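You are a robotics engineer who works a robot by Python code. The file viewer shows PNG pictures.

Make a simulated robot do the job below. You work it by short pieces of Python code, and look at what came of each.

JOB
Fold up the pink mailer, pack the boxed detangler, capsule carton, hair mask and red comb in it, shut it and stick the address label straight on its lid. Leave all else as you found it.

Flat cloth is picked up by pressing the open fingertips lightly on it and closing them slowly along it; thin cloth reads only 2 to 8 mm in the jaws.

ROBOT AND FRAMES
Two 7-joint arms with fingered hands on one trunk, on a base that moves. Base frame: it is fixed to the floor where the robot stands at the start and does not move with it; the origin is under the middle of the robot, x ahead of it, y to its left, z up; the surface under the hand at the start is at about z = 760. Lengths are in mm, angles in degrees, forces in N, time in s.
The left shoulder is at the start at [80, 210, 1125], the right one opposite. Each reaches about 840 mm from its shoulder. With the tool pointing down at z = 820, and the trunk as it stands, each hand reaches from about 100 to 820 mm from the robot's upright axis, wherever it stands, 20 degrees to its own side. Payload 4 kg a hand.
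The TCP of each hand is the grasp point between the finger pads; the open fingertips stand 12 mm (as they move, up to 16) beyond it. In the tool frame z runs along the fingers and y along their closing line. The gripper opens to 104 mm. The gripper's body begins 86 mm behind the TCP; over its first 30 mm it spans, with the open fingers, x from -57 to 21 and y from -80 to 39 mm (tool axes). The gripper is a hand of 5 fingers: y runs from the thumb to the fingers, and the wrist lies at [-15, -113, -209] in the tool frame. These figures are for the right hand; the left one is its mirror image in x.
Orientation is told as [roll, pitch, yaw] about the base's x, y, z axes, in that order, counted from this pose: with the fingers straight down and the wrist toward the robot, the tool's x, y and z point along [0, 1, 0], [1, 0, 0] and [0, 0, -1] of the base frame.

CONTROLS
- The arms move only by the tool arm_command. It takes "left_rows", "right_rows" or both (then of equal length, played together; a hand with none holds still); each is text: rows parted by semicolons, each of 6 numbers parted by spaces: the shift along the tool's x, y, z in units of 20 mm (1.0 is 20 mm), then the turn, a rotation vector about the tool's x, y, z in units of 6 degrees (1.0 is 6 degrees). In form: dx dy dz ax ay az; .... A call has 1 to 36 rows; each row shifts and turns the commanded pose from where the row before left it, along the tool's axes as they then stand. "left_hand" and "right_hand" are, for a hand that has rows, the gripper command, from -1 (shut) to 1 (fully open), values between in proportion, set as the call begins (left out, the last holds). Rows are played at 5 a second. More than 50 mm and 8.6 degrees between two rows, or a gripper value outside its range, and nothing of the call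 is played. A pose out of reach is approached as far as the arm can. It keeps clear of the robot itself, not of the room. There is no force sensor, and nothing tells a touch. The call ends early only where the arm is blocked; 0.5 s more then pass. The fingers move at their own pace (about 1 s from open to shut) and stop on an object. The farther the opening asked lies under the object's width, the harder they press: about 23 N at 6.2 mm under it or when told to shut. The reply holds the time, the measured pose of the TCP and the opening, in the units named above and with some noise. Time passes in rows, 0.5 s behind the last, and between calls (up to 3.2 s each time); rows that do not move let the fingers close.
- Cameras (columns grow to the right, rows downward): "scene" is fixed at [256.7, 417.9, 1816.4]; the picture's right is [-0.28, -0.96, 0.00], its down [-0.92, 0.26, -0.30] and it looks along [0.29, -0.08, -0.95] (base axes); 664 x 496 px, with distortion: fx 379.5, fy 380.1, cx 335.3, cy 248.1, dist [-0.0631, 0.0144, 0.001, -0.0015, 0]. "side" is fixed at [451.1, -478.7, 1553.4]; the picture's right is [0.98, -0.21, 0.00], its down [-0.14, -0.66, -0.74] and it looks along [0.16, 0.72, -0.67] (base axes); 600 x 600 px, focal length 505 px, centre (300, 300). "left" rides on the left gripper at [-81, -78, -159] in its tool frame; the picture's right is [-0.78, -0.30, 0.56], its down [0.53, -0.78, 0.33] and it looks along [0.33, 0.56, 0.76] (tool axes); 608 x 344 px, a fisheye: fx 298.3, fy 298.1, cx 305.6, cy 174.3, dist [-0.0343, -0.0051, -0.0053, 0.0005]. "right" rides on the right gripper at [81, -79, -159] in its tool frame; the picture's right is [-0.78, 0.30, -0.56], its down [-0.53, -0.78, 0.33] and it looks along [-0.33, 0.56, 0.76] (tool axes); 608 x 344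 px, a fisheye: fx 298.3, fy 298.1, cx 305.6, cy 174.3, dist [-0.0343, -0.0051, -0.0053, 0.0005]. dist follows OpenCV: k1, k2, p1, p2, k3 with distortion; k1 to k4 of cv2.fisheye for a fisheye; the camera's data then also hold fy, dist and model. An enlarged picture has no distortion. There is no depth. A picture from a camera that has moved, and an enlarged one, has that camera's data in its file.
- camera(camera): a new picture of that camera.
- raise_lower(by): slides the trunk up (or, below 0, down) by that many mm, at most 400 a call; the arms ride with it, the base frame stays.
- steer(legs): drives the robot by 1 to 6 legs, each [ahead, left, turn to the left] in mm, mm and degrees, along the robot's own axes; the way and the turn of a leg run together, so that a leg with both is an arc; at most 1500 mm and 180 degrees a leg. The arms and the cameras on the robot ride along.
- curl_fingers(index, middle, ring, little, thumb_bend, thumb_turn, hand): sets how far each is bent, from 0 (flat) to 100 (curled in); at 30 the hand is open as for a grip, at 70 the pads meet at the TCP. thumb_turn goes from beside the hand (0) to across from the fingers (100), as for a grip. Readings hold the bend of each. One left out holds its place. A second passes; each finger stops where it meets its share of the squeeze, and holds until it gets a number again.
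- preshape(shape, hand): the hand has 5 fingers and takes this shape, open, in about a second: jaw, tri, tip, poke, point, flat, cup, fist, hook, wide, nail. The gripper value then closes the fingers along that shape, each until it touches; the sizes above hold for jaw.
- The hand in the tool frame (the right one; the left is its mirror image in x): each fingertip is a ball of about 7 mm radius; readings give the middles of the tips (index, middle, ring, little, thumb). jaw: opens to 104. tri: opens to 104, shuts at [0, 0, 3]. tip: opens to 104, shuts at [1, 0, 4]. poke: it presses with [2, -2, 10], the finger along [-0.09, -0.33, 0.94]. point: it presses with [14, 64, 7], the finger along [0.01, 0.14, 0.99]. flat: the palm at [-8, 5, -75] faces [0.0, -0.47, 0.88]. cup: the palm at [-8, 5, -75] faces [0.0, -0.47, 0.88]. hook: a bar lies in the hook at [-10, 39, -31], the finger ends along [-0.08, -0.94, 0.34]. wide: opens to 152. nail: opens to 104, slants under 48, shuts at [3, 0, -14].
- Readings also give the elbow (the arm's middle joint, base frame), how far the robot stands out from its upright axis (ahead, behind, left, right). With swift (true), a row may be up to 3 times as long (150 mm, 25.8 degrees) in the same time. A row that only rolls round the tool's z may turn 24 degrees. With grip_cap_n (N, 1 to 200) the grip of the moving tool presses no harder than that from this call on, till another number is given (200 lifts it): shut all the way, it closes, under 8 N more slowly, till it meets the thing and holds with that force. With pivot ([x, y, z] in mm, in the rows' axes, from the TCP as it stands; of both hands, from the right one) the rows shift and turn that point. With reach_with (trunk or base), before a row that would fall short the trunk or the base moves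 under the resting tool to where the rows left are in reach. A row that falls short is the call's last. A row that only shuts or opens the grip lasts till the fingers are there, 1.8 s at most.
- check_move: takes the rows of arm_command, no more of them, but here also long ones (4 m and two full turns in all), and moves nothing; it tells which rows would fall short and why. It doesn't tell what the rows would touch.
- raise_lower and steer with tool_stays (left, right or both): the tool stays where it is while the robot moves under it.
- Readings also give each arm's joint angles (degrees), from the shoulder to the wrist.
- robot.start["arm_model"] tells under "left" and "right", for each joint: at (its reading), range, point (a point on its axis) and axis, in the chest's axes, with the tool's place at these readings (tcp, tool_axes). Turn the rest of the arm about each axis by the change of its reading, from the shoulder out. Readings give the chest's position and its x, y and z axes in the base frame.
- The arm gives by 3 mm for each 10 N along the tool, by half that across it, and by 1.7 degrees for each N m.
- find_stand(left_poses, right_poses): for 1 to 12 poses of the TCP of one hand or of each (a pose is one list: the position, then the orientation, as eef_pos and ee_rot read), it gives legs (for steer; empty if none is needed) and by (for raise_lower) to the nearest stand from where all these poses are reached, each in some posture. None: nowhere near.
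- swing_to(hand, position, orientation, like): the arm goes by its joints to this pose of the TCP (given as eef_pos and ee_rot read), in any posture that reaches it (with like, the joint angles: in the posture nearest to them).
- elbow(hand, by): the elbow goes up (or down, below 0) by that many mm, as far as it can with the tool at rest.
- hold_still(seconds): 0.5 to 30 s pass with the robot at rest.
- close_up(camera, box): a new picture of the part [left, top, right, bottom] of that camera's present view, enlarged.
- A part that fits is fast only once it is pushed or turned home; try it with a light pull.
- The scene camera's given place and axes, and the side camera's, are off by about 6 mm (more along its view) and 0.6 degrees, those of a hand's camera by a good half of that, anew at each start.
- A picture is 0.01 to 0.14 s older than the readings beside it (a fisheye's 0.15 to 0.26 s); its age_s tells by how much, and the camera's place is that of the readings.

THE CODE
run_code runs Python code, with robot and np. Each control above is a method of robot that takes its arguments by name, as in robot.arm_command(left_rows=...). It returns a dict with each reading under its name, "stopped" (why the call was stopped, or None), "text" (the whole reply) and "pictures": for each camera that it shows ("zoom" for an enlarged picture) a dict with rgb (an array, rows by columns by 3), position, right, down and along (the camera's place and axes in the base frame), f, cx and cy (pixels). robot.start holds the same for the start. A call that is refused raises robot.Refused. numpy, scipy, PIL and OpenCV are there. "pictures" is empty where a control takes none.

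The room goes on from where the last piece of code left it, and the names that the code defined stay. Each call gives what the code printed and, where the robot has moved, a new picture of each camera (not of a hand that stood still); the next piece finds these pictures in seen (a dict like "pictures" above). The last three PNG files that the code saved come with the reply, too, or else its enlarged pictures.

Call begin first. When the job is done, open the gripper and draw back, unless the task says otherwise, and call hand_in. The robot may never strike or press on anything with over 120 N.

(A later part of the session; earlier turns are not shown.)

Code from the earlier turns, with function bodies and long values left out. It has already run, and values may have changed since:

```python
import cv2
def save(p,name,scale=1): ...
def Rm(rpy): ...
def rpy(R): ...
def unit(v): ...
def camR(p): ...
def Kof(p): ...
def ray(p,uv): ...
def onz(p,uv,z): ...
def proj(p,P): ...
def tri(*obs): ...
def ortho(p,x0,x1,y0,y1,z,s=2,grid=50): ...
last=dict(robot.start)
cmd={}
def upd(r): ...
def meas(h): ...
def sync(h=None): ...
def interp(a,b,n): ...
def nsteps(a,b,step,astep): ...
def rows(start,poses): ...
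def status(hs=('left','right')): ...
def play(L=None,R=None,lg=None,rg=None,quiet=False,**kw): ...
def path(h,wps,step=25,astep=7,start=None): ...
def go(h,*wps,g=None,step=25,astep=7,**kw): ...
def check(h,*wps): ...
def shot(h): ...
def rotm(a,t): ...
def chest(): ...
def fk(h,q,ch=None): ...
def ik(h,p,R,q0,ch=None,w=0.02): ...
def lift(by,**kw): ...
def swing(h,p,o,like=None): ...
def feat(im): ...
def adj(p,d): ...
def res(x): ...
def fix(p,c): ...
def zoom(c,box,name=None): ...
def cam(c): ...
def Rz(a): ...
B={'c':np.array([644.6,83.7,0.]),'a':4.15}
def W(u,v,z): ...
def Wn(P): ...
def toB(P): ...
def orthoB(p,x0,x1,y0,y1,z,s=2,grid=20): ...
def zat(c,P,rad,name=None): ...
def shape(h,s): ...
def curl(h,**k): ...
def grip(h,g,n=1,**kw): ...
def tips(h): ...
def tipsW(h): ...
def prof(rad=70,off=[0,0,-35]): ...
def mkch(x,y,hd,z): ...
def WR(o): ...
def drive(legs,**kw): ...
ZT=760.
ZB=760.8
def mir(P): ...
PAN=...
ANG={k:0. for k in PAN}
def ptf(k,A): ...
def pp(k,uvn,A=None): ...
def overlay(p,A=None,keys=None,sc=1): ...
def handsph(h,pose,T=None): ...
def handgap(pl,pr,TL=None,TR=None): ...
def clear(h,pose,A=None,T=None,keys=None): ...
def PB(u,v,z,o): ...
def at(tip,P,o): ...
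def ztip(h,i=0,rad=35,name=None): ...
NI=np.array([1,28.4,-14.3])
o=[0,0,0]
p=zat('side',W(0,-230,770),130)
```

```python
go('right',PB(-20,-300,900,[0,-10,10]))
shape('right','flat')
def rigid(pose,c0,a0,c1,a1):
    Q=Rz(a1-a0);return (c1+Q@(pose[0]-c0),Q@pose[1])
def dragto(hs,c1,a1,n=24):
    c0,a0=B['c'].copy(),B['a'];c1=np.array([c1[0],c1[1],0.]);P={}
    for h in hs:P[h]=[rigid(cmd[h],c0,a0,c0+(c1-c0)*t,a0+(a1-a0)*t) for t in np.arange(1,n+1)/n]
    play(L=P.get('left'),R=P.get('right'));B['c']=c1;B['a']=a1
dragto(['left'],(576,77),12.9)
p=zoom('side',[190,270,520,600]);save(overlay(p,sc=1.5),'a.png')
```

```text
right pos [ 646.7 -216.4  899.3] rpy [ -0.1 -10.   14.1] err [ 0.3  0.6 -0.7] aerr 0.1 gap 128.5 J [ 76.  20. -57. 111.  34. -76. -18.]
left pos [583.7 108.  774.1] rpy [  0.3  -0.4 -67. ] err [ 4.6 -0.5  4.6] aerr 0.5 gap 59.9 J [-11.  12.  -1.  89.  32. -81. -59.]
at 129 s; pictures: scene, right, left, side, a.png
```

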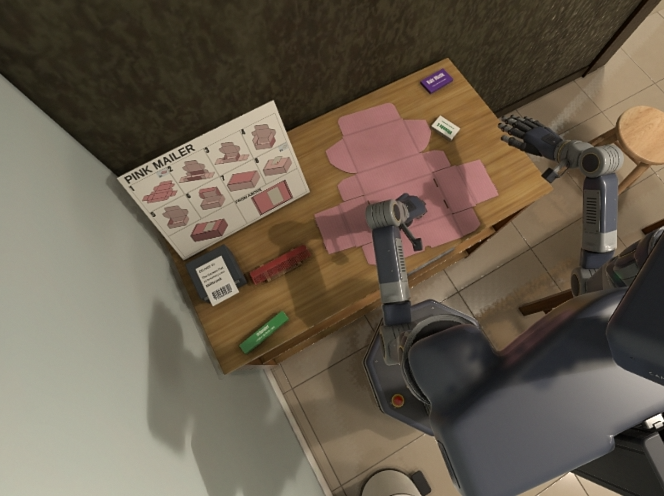

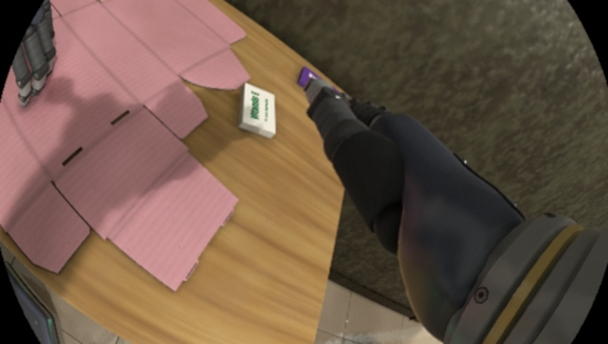

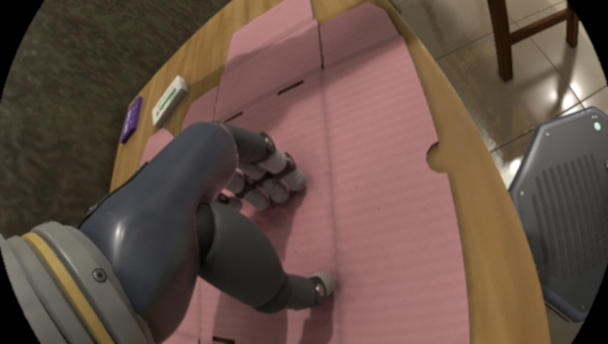

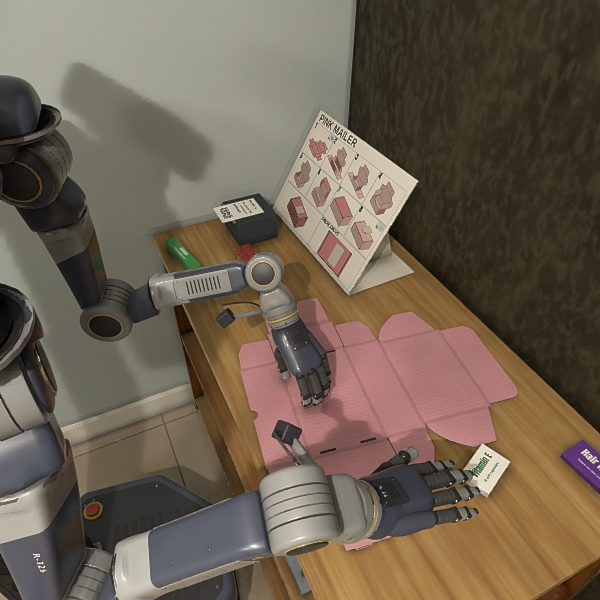

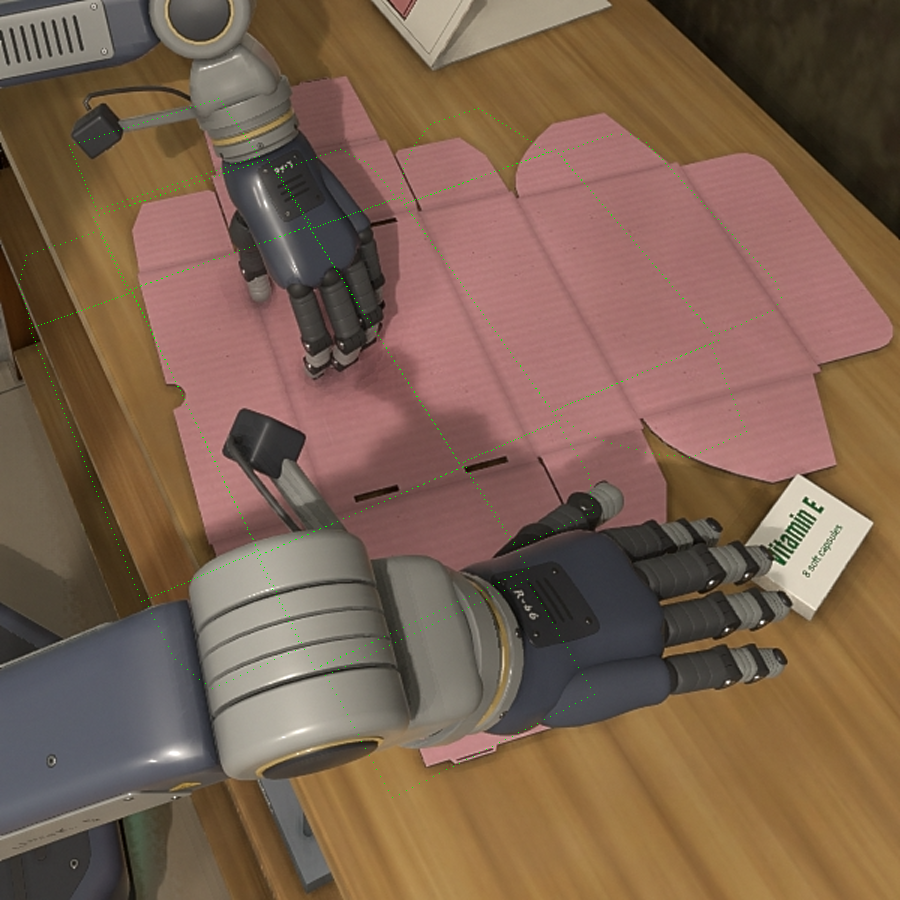

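```python
B['c']=np.array([644.6,83.7,0.]);B['a']=4.15
go('left',(cmd['left'][0]+[0,0,70],None))
shape('left','flat');shape('left','flat');shape('right','flat')
print(tips('left'),tips('right'))
FM={'left':np.array([10.3,102,-15.3]),'right':np.array([-10.3,102,-15.3])}
pl=at(FM['left'],(40,120,800),[0,0,-15]);pr=at(FM['right'],(40,-120,800),[0,0,15]);print(handgap(pl,pr),clear('left',pl),clear('right',pr))
play(L=path('left',[pl]),R=path('right',[pr]))
print(toB(tipsW('left')),toB(tipsW('right')))
```

```text
left pos [580.5 109.3 839.2] rpy [ -0.1   0.1 -67.3] err [ 1.4  0.8 -0.3] aerr 0.2 gap 60.2 J [-11.  17.  -1.  97.  32. -92. -52.]
[[-12.4  96.2 -24.4]
 [ 10.6 106.2 -19.2]
 [ 32.   94.5 -19.9]
 [ 55.3  72.5 -32.9]
 [-41.9  56.2 -46.6]] [[ 11.7  94.4 -21.9]
 [-11.3 105.8 -20.3]
 [-33.3  97.5 -24. ]
 [-54.5  76.4 -35.8]
 [ 39.9  55.5 -47.2]]
103.90262889775386 {'table': 35.9} {'table': 37.0}
left pos [573.4 215.1 785.3] rpy [  0.1  -0.2 -11.1] err [-0.3 -0.3  0.6] aerr 0.3 gap 0.0 J [ -9.  -4.   2. 107.   5. -66.  -8.]
right pos [594.4 -58.2 784.6] rpy [-0.1 -0.1 19.3] err [ 1.  -1.4 -0.1] aerr 0.2 gap 0.0 J [ 71. -12. -68. 107.   2. -67. -22.]
[[ 28.   98.9 810. ]
 [ 43.7 118.5 804.9]
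 [ 38.  142.2 805.6]
 [ 22.9 170.5 818.5]
 [-18.5  81.  832. ]] [[  27.  -102.5  806.8]
 [  44.7 -121.1  805.1]
 [  42.4 -144.5  808.8]
 [  27.6 -170.5  820.6]
 [ -17.3  -84.8  831.8]]
at 136 s; pictures: scene, right, left, side
```

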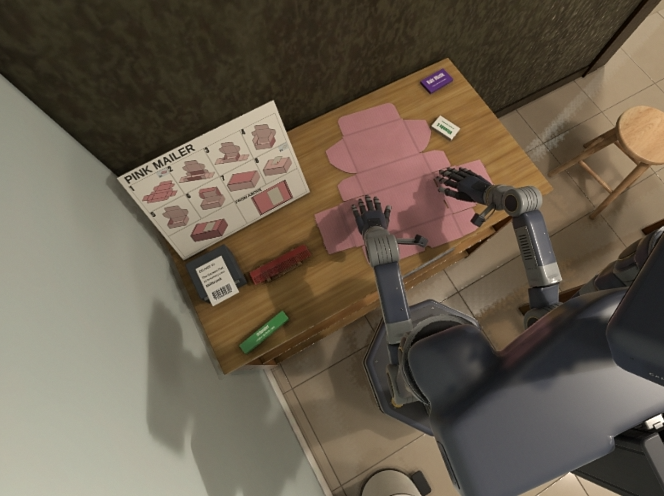

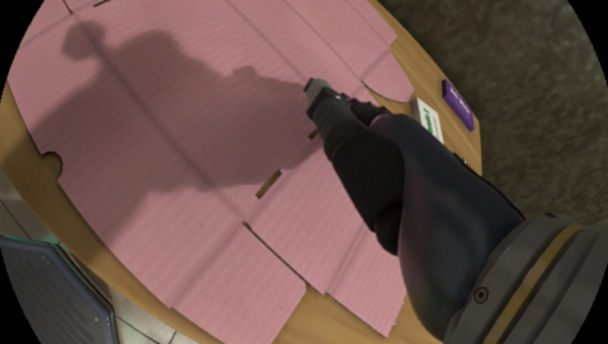

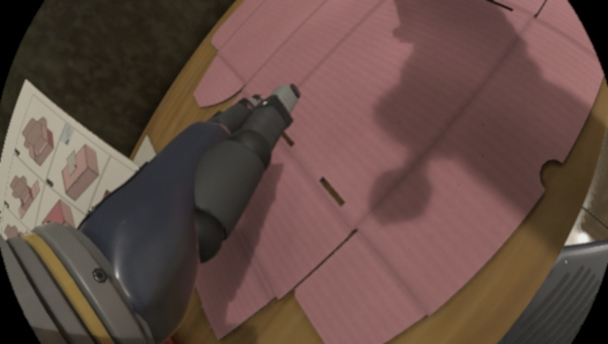

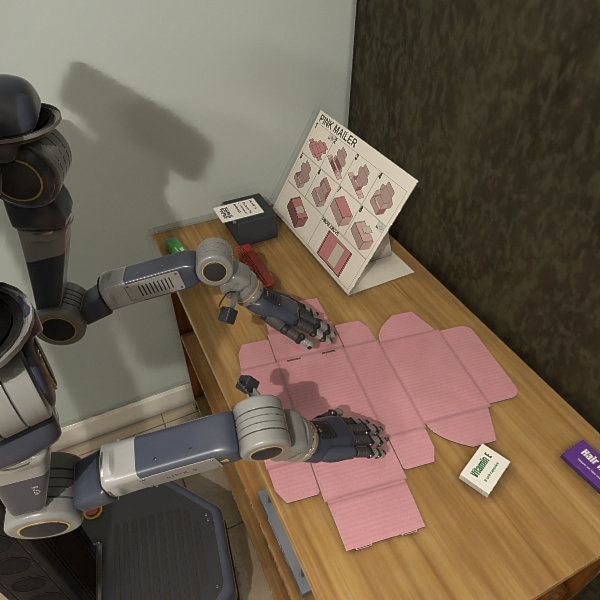

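```python
FM={'left':np.array([10.6,106,-19.3]),'right':np.array([-11,106,-20])}
def both(pl,pr,step=25,astep=7,**kw):
    n=max(nsteps(cmd['left'],pl,step,astep),nsteps(cmd['right'],pr,step,astep))
    return play(L=interp(cmd['left'],pl,n),R=interp(cmd['right'],pr,n),**kw)
pl=at(FM['left'],(115,90,778),[0,0,-15]);pr=at(FM['right'],(115,-90,778),[0,0,15]);print(handgap(pl,pr))
both(pl,pr)
both(at(FM['left'],(115,90,764.5),[0,0,-15]),at(FM['right'],(115,-90,764.5),[0,0,15]),step=4)
print(toB(tipsW('left')),toB(tipsW('right')))
c0=B['c'].copy();dragto(['left','right'],c0[:2]+[-20,-2],6.5,8)
print(toB(tipsW('left')),toB(tipsW('right')))
p=zoom('side',[190,270,520,600]);save(overlay(p,sc=1.5),'a.png')
```

```text
45.0097340256401
left pos [646.2 190.9 759.2] rpy [  0.1  -0.1 -11.1] err [-0.5 -0.4  0.5] aerr 0.3 gap 0.0 J [-11.   9.   0.  90.   3. -62.  -5.]
right pos [662.6 -22.4 757.8] rpy [ 0.  -0.1 19.2] err [ 0.5 -0.3 -0.2] aerr 0.1 gap 0.0 J [ 45.  21. -73.  89.  11. -59.  15.]
left pos [648.1 189.7 747. ] rpy [  0.3  -0.5 -11. ] err [ 1.4 -1.6  1.8] aerr 0.6 gap 0.0 J [-11.   8.   0.  87.   3. -58.  -4.]
right pos [663.7 -21.  745.7] rpy [ 0.  -0.7 19.1] err [1.6 1.1 1.2] aerr 0.7 gap 0.0 J [ 46.  20. -73.  87.  10. -56.  14.]
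[[100.5  68.3 772.2]
 [117.4  88.7 768.5]
 [112.6 112.7 770.6]
 [ 95.3 139.8 780.8]
 [ 54.   50.2 793.9]] [[ 100.2  -70.2  768.7]
 [ 117.6  -88.7  767.4]
 [ 114.  -112.9  770.9]
 [  98.9 -138.9  782.4]
 [  54.2  -53.1  793.6]]
left pos [623.6 188.5 747.8] rpy [ 0.1 -0.7 -8.9] err [ 1.3 -0.8  2.6] aerr 0.8 gap 0.0 J [-12.   4.  -1.  92.  -0. -58.  -0.]
right pos [649.3 -24.6 746.4] rpy [-0.1 -0.5 21.2] err [ 2.9 -1.3  1.9] aerr 0.6 gap 96.0 J [ 52.  16. -75.  90.  11. -57.   8.]
[[100.2  68.8 773.4]
 [115.7  88.6 769. ]
 [113.1 111.5 774.2]
 [ 95.  139.  782.3]
 [ 53.6  51.  795. ]] [[ 102.1  -71.6  772.1]
 [ 117.8  -91.   767.4]
 [ 115.  -115.9  771.3]
 [  99.9 -141.8  783. ]
 [  55.6  -55.8  794. ]]
at 141 s; pictures: scene, right, left, side, a.png
```

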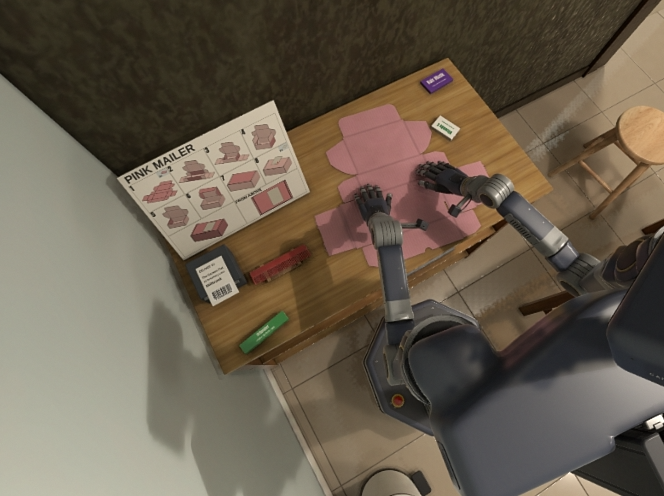

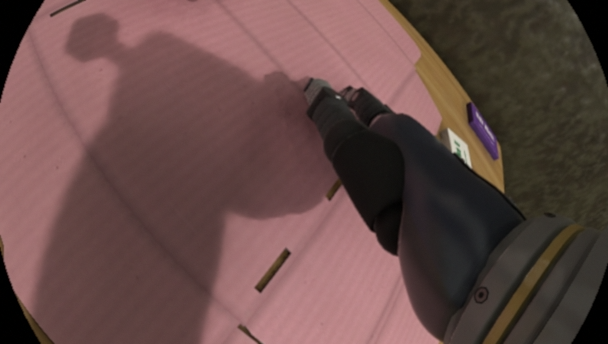

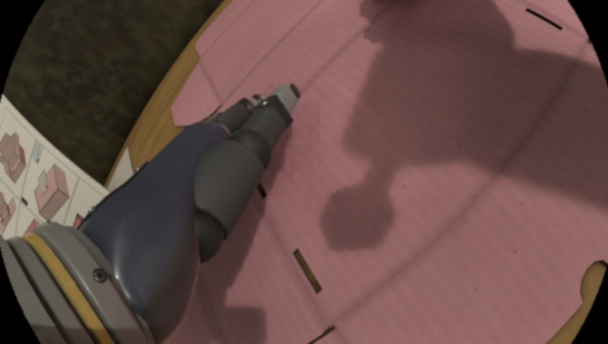

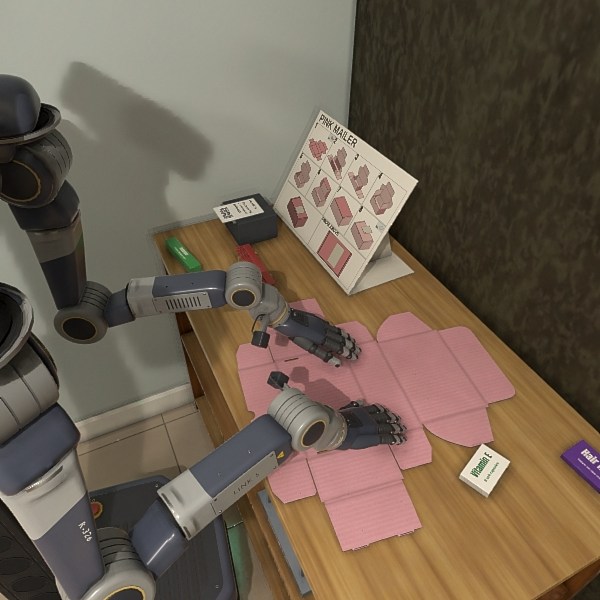

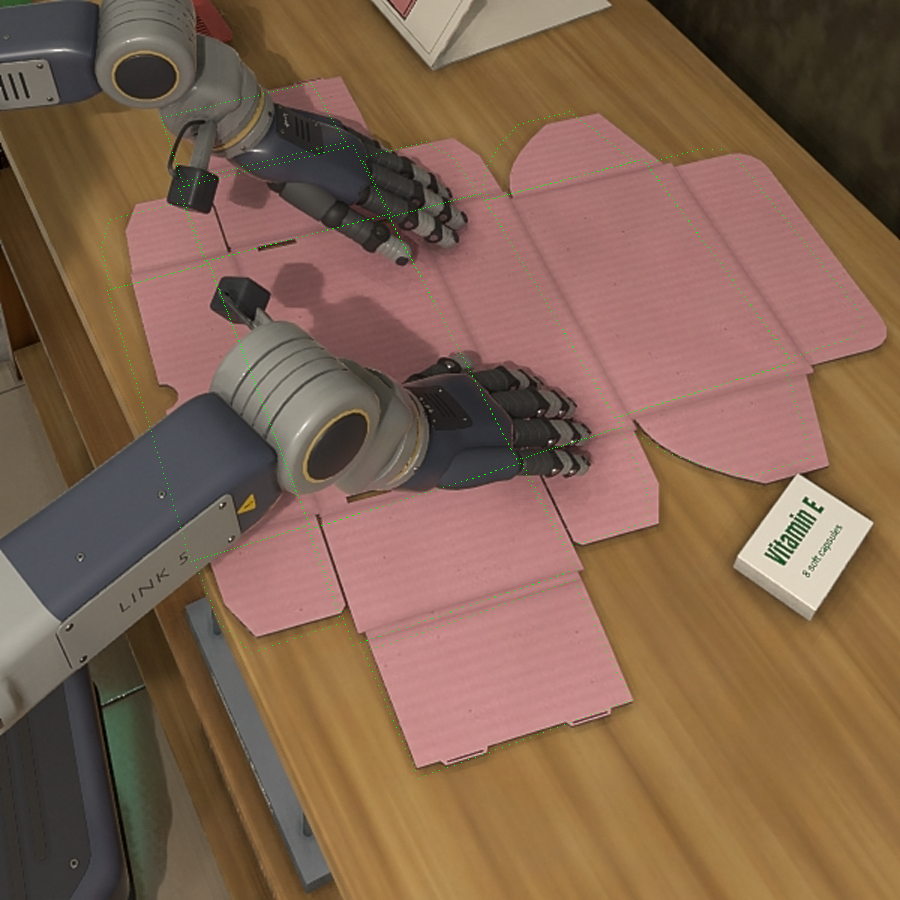

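```python
from scipy.optimize import minimize
def masks(p):
    f=cv2.GaussianBlur(p['rgb'],(0,0),0.7).astype(np.float32)+1;r,g,b=f[...,0],f[...,1],f[...,2]
    pink=(r/g>1.27)&(r/g<2.0)&(b/g>0.82)&(r>45)
    wood=(r/g>1.15)&(b/g<0.72)&(r>40)
    return pink,wood
def render(p,A,keys=None):
    m=np.zeros(p['rgb'].shape[:2],np.uint8)
    for k in keys or PAN:
        P=Wn(pp(k,PAN[k][3],A))
        if 'dist' in p: P=np.concatenate([np.linspace(a,b,6)[:-1] for a,b in zip(P,np.roll(P,-1,0))])
        cv2.fillPoly(m,[np.round(np.clip(proj(p,P),-5000,5000)*16).astype(np.int32)],255,cv2.LINE_8,4)
    return m>0
def fit(pics,keys=(),pose=True,verbose=True):
    M=[masks(p) for p in pics];c0=B['c'].copy();a0=B['a'];A=dict(ANG)
    def setx(x):
        if pose:B['c']=c0+[x[0],x[1],0];B['a']=a0+x[2]/4
        for i,k in enumerate(keys):A[k]=ANG[k]+x[(3 if pose else 0)+i]
    def f(x):
        setx(x);e=0
        for p,(pk,wd) in zip(pics,M):
            m=render(p,A);e+=(pk&~m).sum()+(wd&m).sum()
        return e
    n=(3 if pose else 0)+len(keys);x=np.zeros(n);best=f(x)
    for st in(16,8,4,2,1,.5,.25):
        imp=True
        while imp:
            imp=False
            for i in range(n):
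                for sg in(1,-1):
                    y=x.copy();y[i]+=sg*st;e=f(y)
                    if e<best:best=e;x=y;imp=True;break
    setx(x);ANG.update(A)
    if verbose:print('fit c',B['c'][:2],'a %.2f'%B['a'],{k:round(ANG[k],1) for k in keys},best)
def views(rad=330,c=(50,0,790)):
    return [zat('side',W(*c),rad),zat('scene',W(*c),rad)]
def show(V,name='a.png',sc=1.3,keys=None):
    ims=[overlay(p,sc=sc,keys=keys) for p in V];H=max(i.shape[0] for i in ims)
    save(np.hstack([np.pad(i,((0,H-i.shape[0]),(0,0),(0,0))) for i in ims]),name)
fit(views())
both((cmd['left'][0]-[0,0,6],cmd['left'][1]),(cmd['right'][0]-[0,0,6],cmd['right'][1]),step=3)
c0=B['c'].copy();dragto(['left','right'],c0[:2]+[-20,-2],6.5,8);print(B)
V=views();fit(V);show(V)
```

```text
fit c [638.9  85.2] a 3.88 {} 9085
left pos [623.8 187.9 743.3] rpy [ 0.2 -1.5 -9. ] err [ 1.5 -1.4  4.1] aerr 1.6 gap 0.0 J [-12.   3.  -1.  92.  -0. -56.   0.]
right pos [648.4 -22.8 743.5] rpy [-0.1 -1.7 21. ] err [2.  0.5 5. ] aerr 1.8 gap 96.0 J [ 52.  15. -76.  89.  10. -55.   8.]
left pos [599.7 184.8 744.9] rpy [ 0.1 -1.9 -6.2] err [ 2.2 -1.7  5.7] aerr 1.9 gap 0.0 J [-13.  -2.  -2.  96.  -4. -56.   6.]
right pos [635.9 -25.3 744.6] rpy [-0.1 -1.7 23.6] err [ 4.5 -0.4  6.1] aerr 1.8 gap 96.0 J [ 61.  12. -81.  92.  11. -55.   1.]
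{'c': array([618.9,  83.2,   0. ]), 'a': 6.5}
fit c [632.9  85. ] a 4.44 {} 8694
at 144 s; pictures: scene, right, left, side, a.png
```

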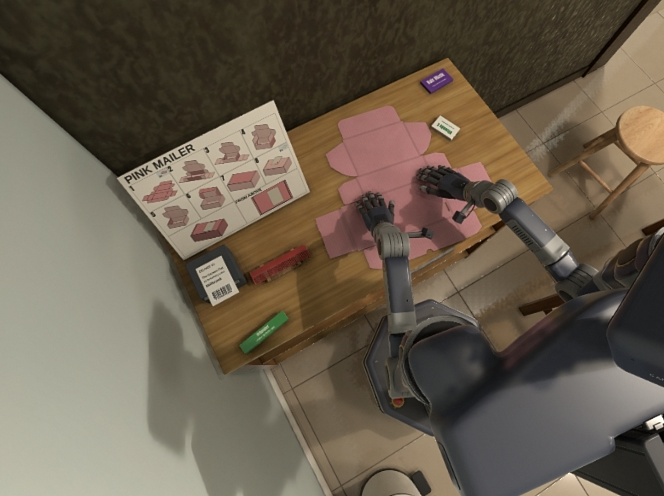

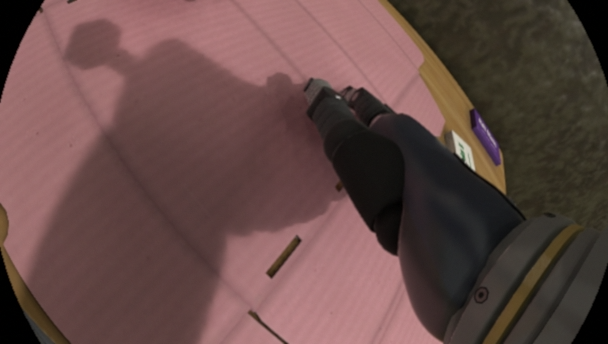

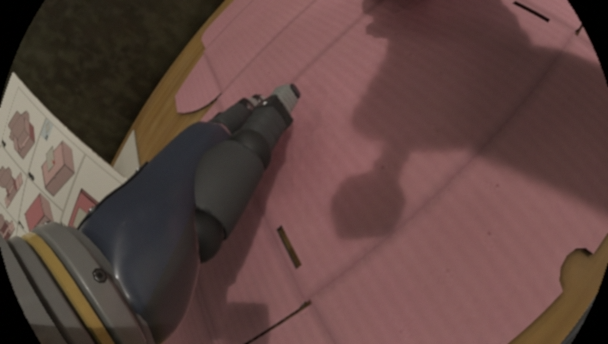

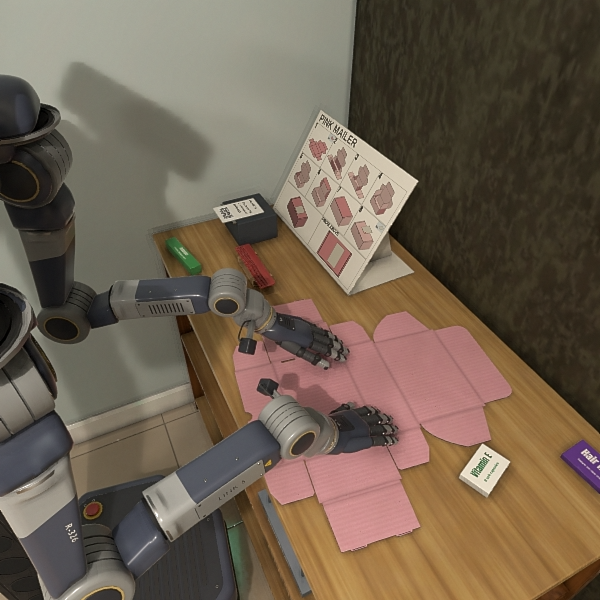

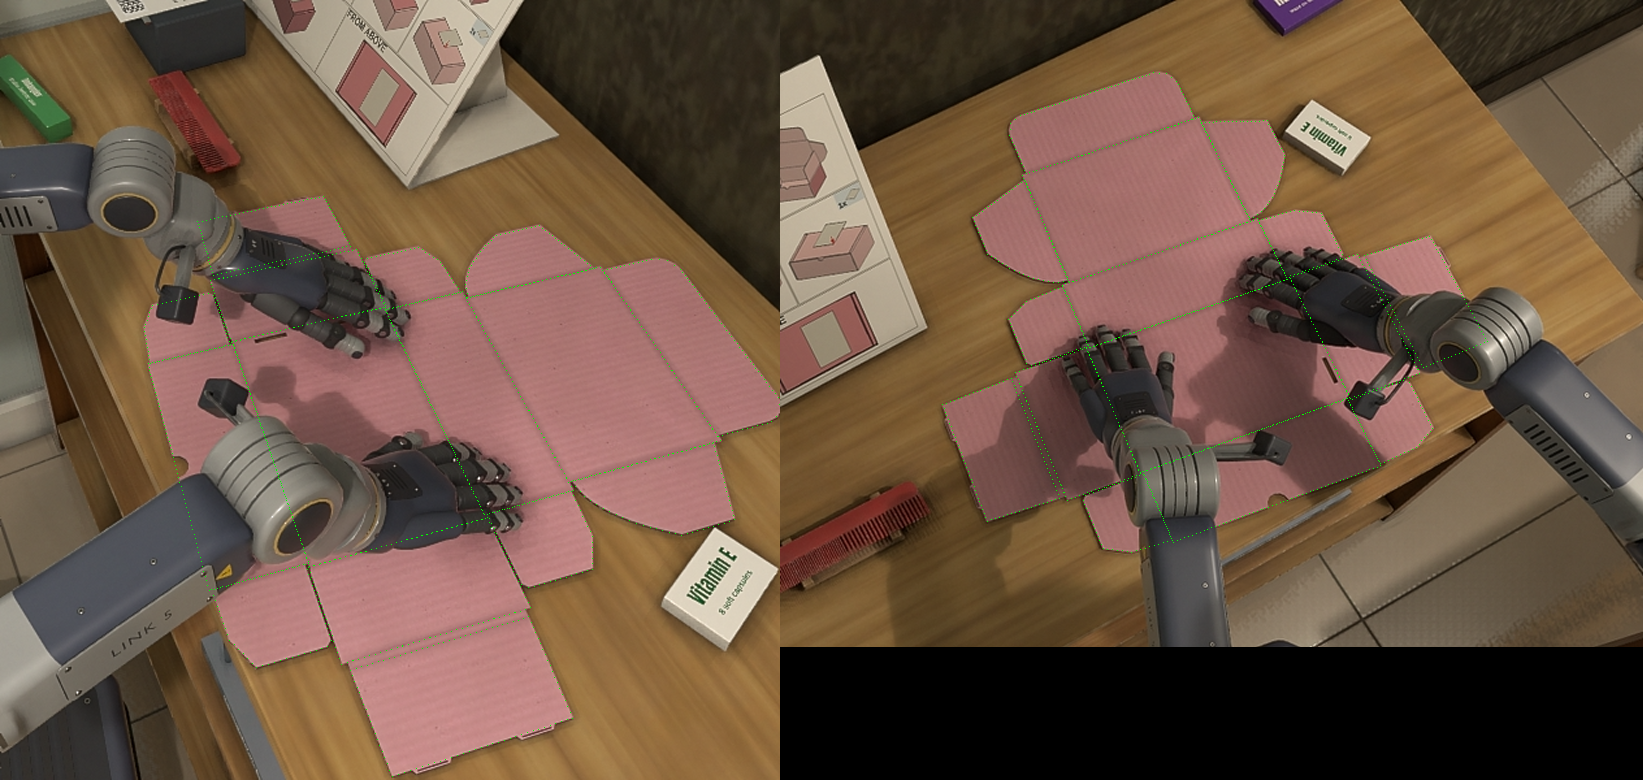

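```python
def settle(h,n=4,**k):
    for i in range(n):
        t0=tips(h);curl(h,**k)
        if abs(tips(h)-t0).max()<3:break
def wait(s=1): upd(robot.hold_still(seconds=s))
def nailhook(h):
    shape(h,'nail');wait(1);grip(h,-0.15);grip(h,-0.15,3);settle(h,thumb_turn=20,thumb_bend=20);print(h,tips(h))
both((cmd['left'][0]+[0,0,40],cmd['left'][1]),(cmd['right'][0]+[0,0,40],cmd['right'][1]))
both(PB(55,235,830,[0,0,0]),PB(55,-235,830,[0,0,0]))
nailhook('left');nailhook('right')
NI={'left':np.array([-1.5,28.6,-14.2]),'right':np.array([1,28.4,-14.3])}
both(at(NI['left'],(82,235,780),[0,0,0]),at(NI['right'],(82,-235,780),[0,0,0]))
print(toB(tipsW('left'))[0],toB(tipsW('right'))[0])
```

```text
left pos [596.2 187.7 777.7] rpy [-0.1 -0.1 -6.1] err [-1.3  1.2 -1.5] aerr 0.3 gap 0.0 J [-13.   0.  -2. 102.  -3. -65.   5.]
right pos [631.1 -24.4 776.9] rpy [ 0.1  0.  24. ] err [-0.3  0.5 -1.6] aerr 0.2 gap 96.0 J [ 56.  16. -78.  97.  13. -64.   5.]
left pos [668.7 322.9 832.6] rpy [-0.2  0.1  4. ] err [-0.8 -0.6  2.6] aerr 0.5 gap 0.0 J [  0.  18.   8.  94.   3. -75.  -9.]
right pos [ 706.2 -146.2  830.6] rpy [0.2 0.1 4.5] err [ 0.3 -1.1  0.6] aerr 0.2 gap 96.0 J [ 52.  31. -63.  93.  19. -70.  16.]
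left [[ -1.   29.1 -14. ]
 [  9.5  -3.7 -47.5]
 [ 25.2  -6.6 -56.4]
 [ 35.9  -7.9 -61.6]
 [-99.9 -50.2 -56.7]]
right [[  1.3  29.5 -13.6]
 [ -9.   -2.7 -48. ]
 [-25.3  -7.3 -55.9]
 [-36.9  -7.9 -62. ]
 [ 98.9 -48.6 -56.7]]
left pos [668.5 326.9 766.9] rpy [-0.2  0.1  4. ] err [0.7 2.  1.1] aerr 0.5 gap 118.5 J [  1.  13.   9.  86.   4. -63. -10.]
right pos [ 705.4 -146.9  764.9] rpy [0.2 0.1 4.6] err [ 0.9 -0.7 -0.8] aerr 0.3 gap 118.0 J [ 54.  25. -66.  85.  16. -59.  12.]
[ 83.4 237.3 780.9] [  83.9 -235.4  778.5]
at 166 s; pictures: scene, right, left, side
```

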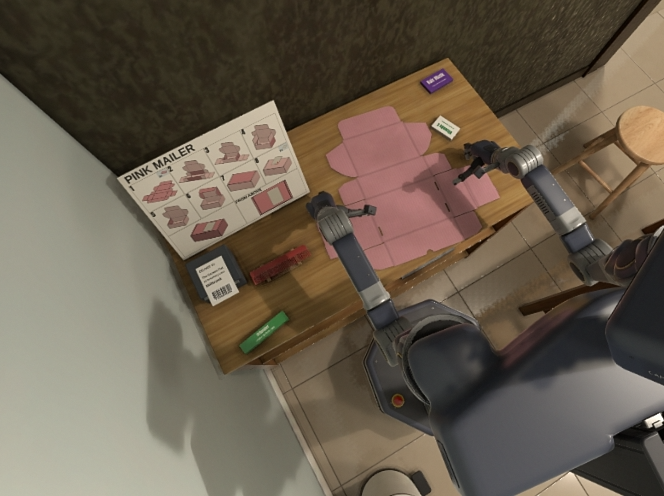

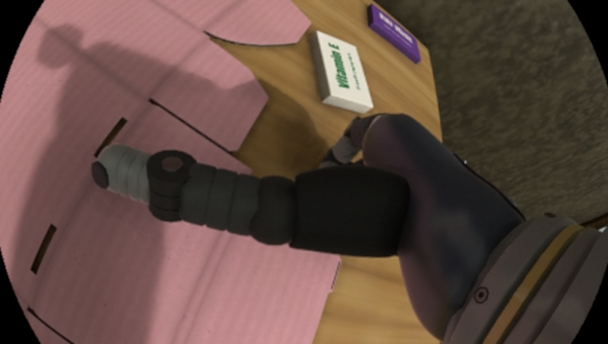

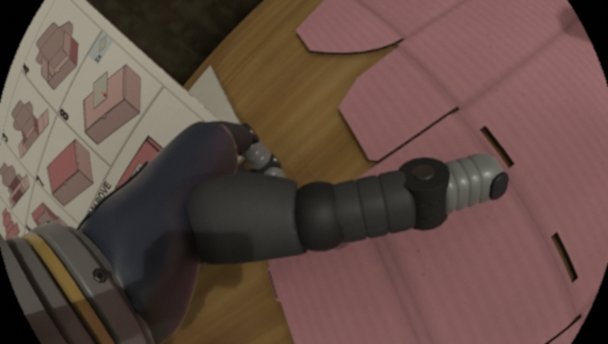

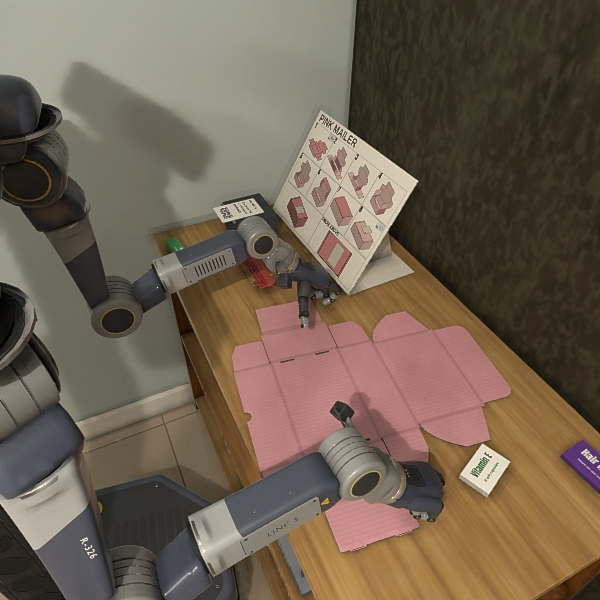

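```python
both(at(NI['left'],(82,235,767),[0,0,0]),at(NI['right'],(82,-235,767),[0,0,0]),step=5)
both(at(NI['left'],(71,235,767),[0,0,0]),at(NI['right'],(71,-235,767),[0,0,0]),step=3)
dragto(['left','right'],(574,76),12.9,30);print(B)
V=views();fit(V);show(V)
```

```text
left pos [669.6 324.8 755.2] rpy [-0.2  0.   3.9] err [ 1.8 -0.1  2.4] aerr 0.6 gap 118.5 J [  0.  13.   8.  84.   4. -60. -10.]
right pos [ 704.1 -146.9  753.1] rpy [0.2 0.  4.6] err [-0.4 -0.7  0.4] aerr 0.3 gap 117.9 J [ 55.  24. -66.  83.  15. -57.  12.]
left pos [656.8 323.3 753.2] rpy [-0.2  0.   4.1] err [-0.  -0.7  0.4] aerr 0.4 gap 118.8 J [  0.  11.   9.  87.   5. -60. -10.]
right pos [ 694.1 -147.9  753.3] rpy [0.2 0.1 4.6] err [ 0.5 -0.9  0.6] aerr 0.3 gap 118.5 J [ 57.  22. -67.  86.  14. -58.  10.]
left pos [564.1 317.1 752.2] rpy [ 0.1 -0.1 12.5] err [ 1.6  1.1 -0.6] aerr 0.4 gap 118.9 J [ -2.  -8.   7. 104.  -2. -59.   4.]
right pos [ 669.3 -144.8  754.4] rpy [ 0.2 -0.2 12.8] err [ 1.1 -0.3  1.7] aerr 0.3 gap 118.5 J [ 68.  18. -73.  90.  20. -58.  -4.]
{'c': array([574.,  76.,   0.]), 'a': 12.9}
fit c [578.   71.2] a 12.65 {} 7815
at 175 s; pictures: scene, right, left, side, a.png
```

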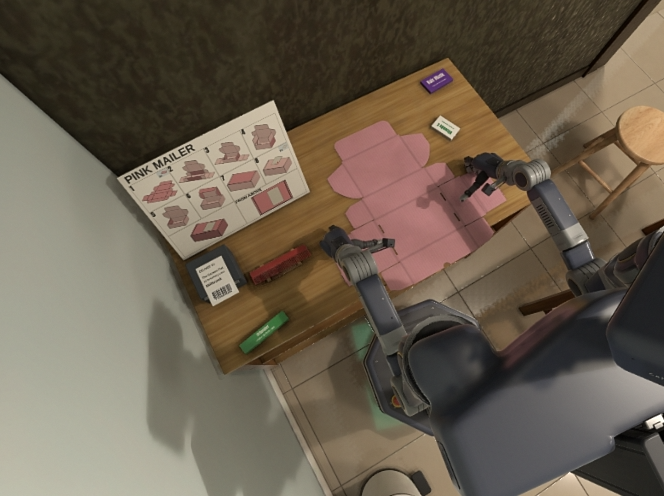

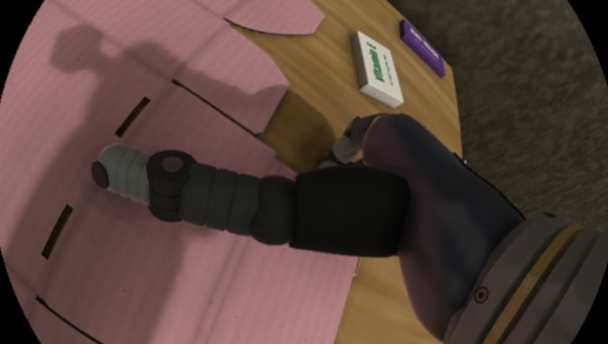

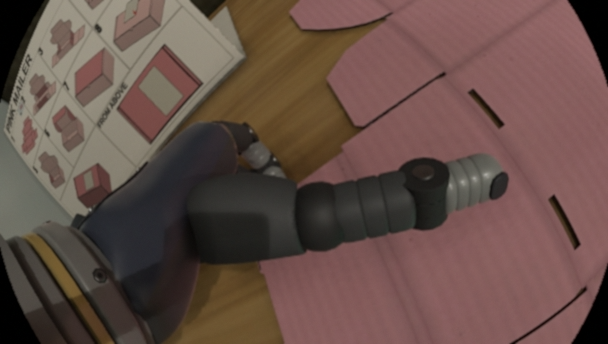

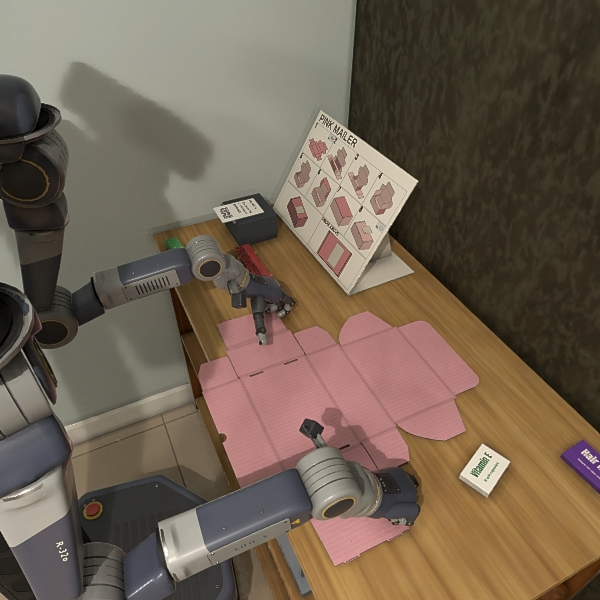

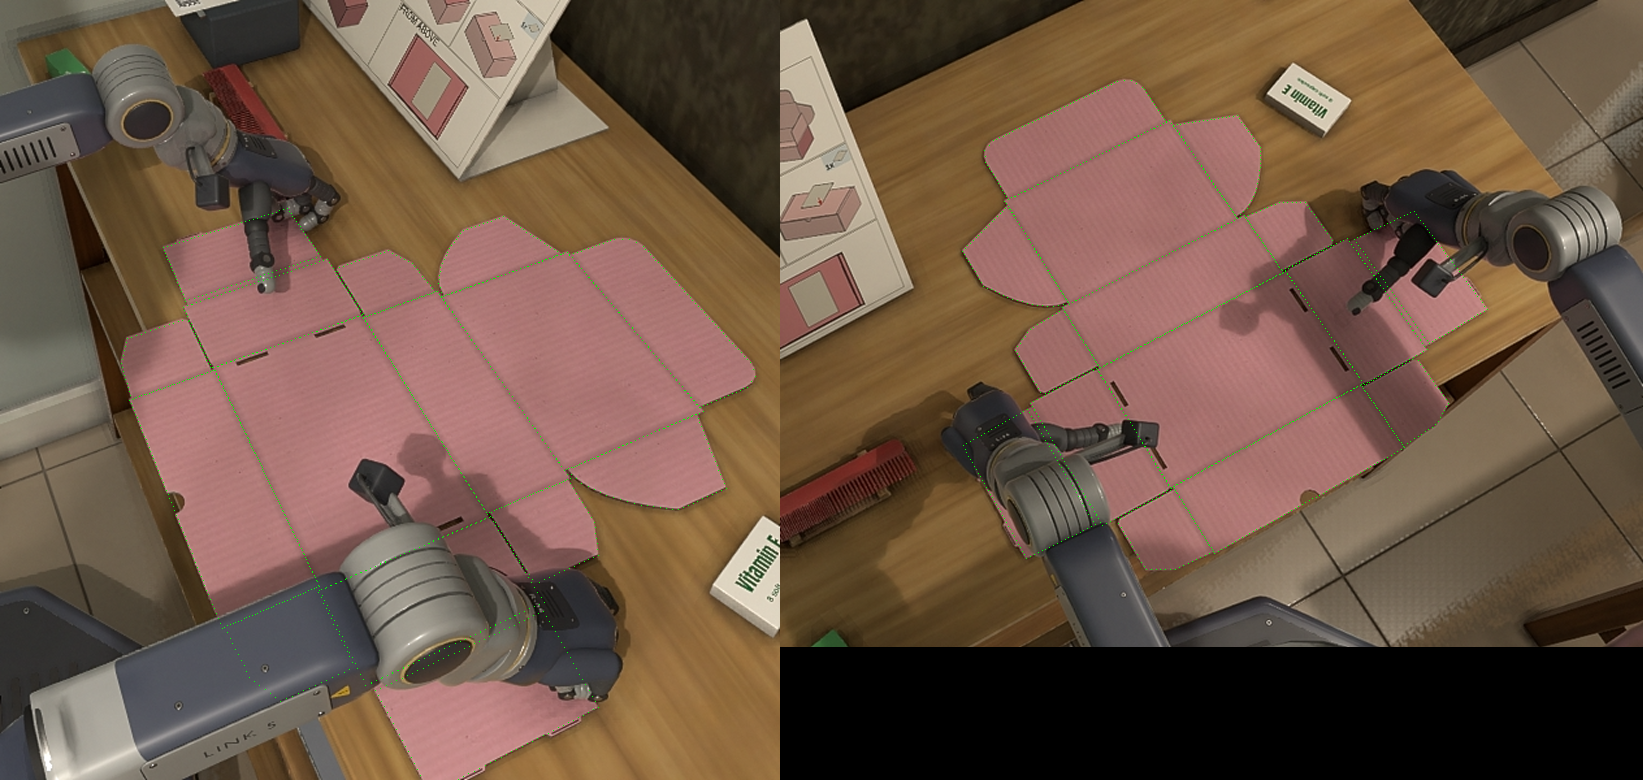

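```python
both((cmd['left'][0]+Rz(12.6)@[4,0,3],cmd['left'][1]),(cmd['right'][0]+Rz(12.6)@[4,0,3],cmd['right'][1]),step=3)
both(PB(40,200,930,[0,-10,-20]),PB(40,-200,930,[0,-10,20]))
def driveto(x,y,hd):
    X,Y,H=last['robot x, y, heading'];d=Rz(H).T@[x-X,y-Y,0];legs=[[float(d[0]),float(d[1]),0.]]
    if abs(hd-H)>1.5:legs.append([0,0,float(hd-H)])
    return drive(legs)
driveto(22,-54,12.65)
shape('left','jaw');shape('right','flat');status()
V=views();fit(V,['F']);show(V)
print('table edge u',toB([[572,-375.6,0],[321.6,716.8,0]]))
```

```text
left pos [569.1 317.2 755.5] rpy [ 0.1  0.  12.5] err [ 2.7  0.3 -0.3] aerr 0.4 gap 118.6 J [ -2.  -7.   7. 104.  -2. -60.   4.]
right pos [ 673.4 -142.6  756.6] rpy [ 0.2 -0.1 12.8] err [1.3 1.1 0.9] aerr 0.2 gap 118.5 J [ 66.  20. -72.  89.  20. -58.  -2.]
left pos [575.  274.6 931.3] rpy [  0.2 -10.1  -7.5] err [ 1.8 -0.6  1.3] aerr 0.2 gap 118.6 J [ -1.   5.   9. 127.  14. -86. -15.]
right pos [ 662.  -114.4  931.5] rpy [-0.3 -9.9 32.7] err [1.2 0.7 1.5] aerr 0.3 gap 118.5 J [ 64.  35. -64. 109.  45. -74. -11.]
None [20.7, -53.4, 13.3] [553.0, 270.0, 284.0, 432.0]
left pos [402.7 234.  930.6] rpy [  0.1 -10.1   2. ] err [ 0.3  0.1 -0.2] aerr 0.0 gap 97.7 J [ -1.   5.   9. 127.  14. -86. -15.]
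right pos [ 551.5 -135.4  931.3] rpy [ 0.3 -9.9 42. ] err [ 0.4  0.1 -0.4] aerr 0.1 gap 95.9 J [ 64.  34. -64. 109.  46. -74. -11.]
fit c [577.8  71.2] a 12.65 {'F': np.float64(3.0)} 6523
table edge u [[-103.5 -434.7    0. ]
 [-108.6  686.     0. ]]
at 182 s; pictures: scene, right, left, side, a.png
```

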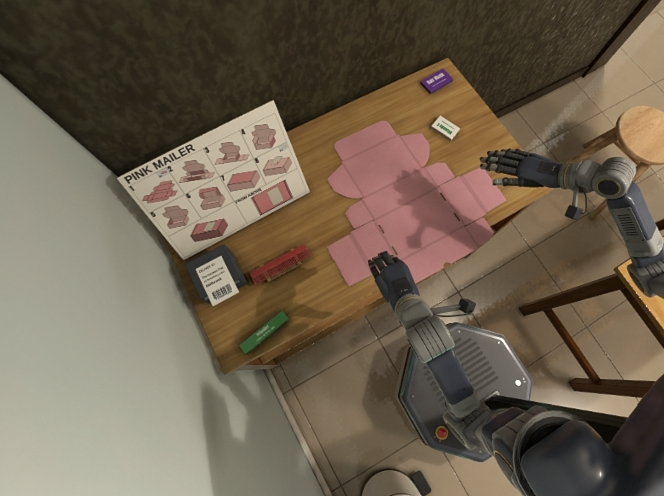

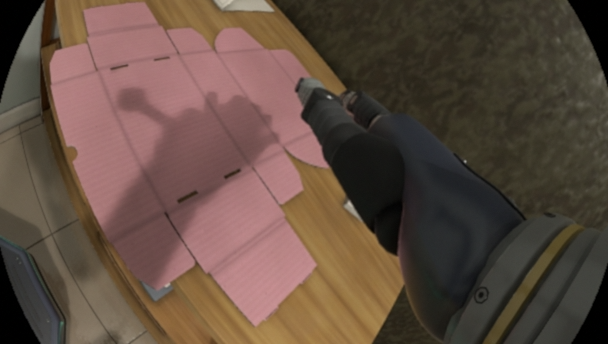

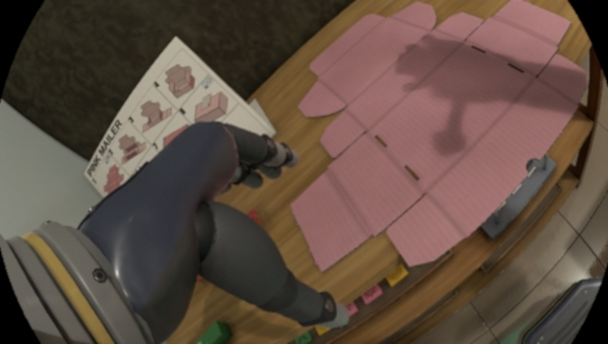

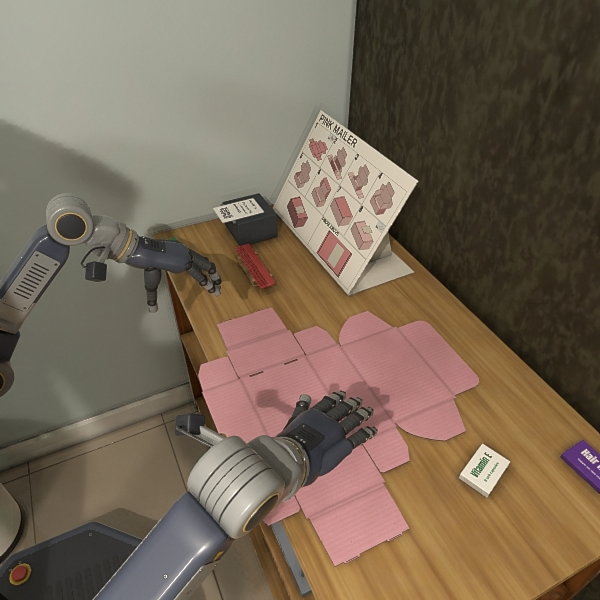

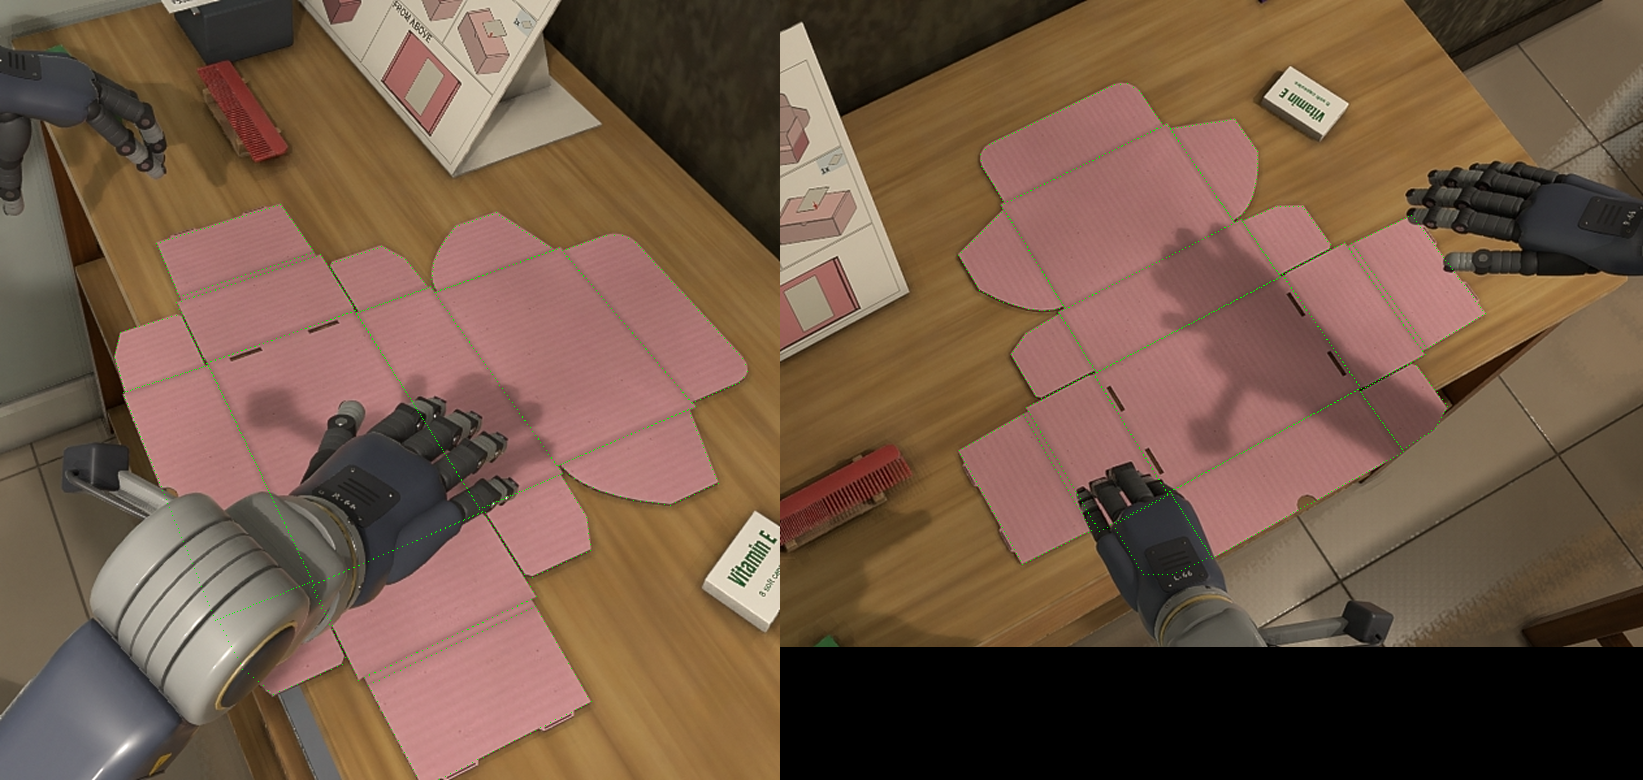

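```python
def foldpt(th,s,r=8.):
    t=np.radians(th);return s*np.cos(t)+r*np.sin(t), ZB+s*np.sin(t)-r*np.cos(t)   # (outward distance from crease, z)
oR=[0,-18,25]
grip('left',0.2)
swing('left',W(10,40,850),WR([0,0,-80]),like=last['left_joint angles'])
wp=[at(FM['right'],(-190,-30,800),oR),at(FM['right'],(-180,-30,746),oR),at(FM['right'],(-135,-30,746),oR),at(FM['right'],(-132,-30,775),oR)]+[at(FM['right'],(-72.5-foldpt(t,55)[0],-30,foldpt(t,55)[1]),oR) for t in(45,60,75,90,105,120)]
check('right',PB(-220,-150,880,oR),*wp)
hold=PB(10,40,769.5,[0,0,-80])
for w,t in zip(wp,(0,0,0,25,45,60,75,90,105,120)):
    A=dict(ANG,F=t);print(t,round(handgap(hold,w)),clear('left',hold,A),clear('right',w,A))
```

```text
left pos [578.7 113.4 850.9] rpy [  0.2   0.1 -67.5] err [-0.   0.9  0.9] aerr 0.3 gap 61.7 J [ -4.  47.  -5.  53.  38. -88. -70.]
every row is in reach
right fingertips at the last pose, as now bent (base frame): [[512.0, 42.0, 813.0], [535.0, 30.0, 810.0], [541.0, 7.0, 813.0], [535.0, -25.0, 817.0], [459.0, 37.0, 821.0]]
0 184 {'table': -2.4, 'base': (-4.0, 42)} {'table': 30.9}
0 179 {'table': -2.4, 'base': (-4.0, 42)} {'table': -23.1}
0 135 {'table': -2.4, 'base': (-4.0, 42)} {'table': -23.1, 'F': (-7.7, 59)}
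25 130 {'table': -2.4, 'base': (-4.0, 42)} {'table': 5.9, 'F': (-2.4, 59)}
45 113 {'table': -2.4, 'base': (-4.0, 42)} {'table': 25.0, 'F': (-2.3, 51)}
60 102 {'table': -2.4, 'base': (-4.0, 42)} {'table': 35.4, 'F': (-2.2, 51)}
75 90 {'table': -2.4, 'base': (-4.0, 42)} {'table': 42.8, 'F': (-2.1, 51)}
90 76 {'table': -2.4, 'base': (-4.0, 42)} {'table': 46.7, 'F': (-1.8, 51)}
105 62 {'table': -2.4, 'base': (-4.0, 42)} {'table': 46.9, 'F': (-1.5, 51)}
120 48 {'table': -2.4, 'base': (-4.0, 42)} {'table': 43.4, 'F': (-1.5, 42)}
at 189 s; pictures: scene, left, side
```

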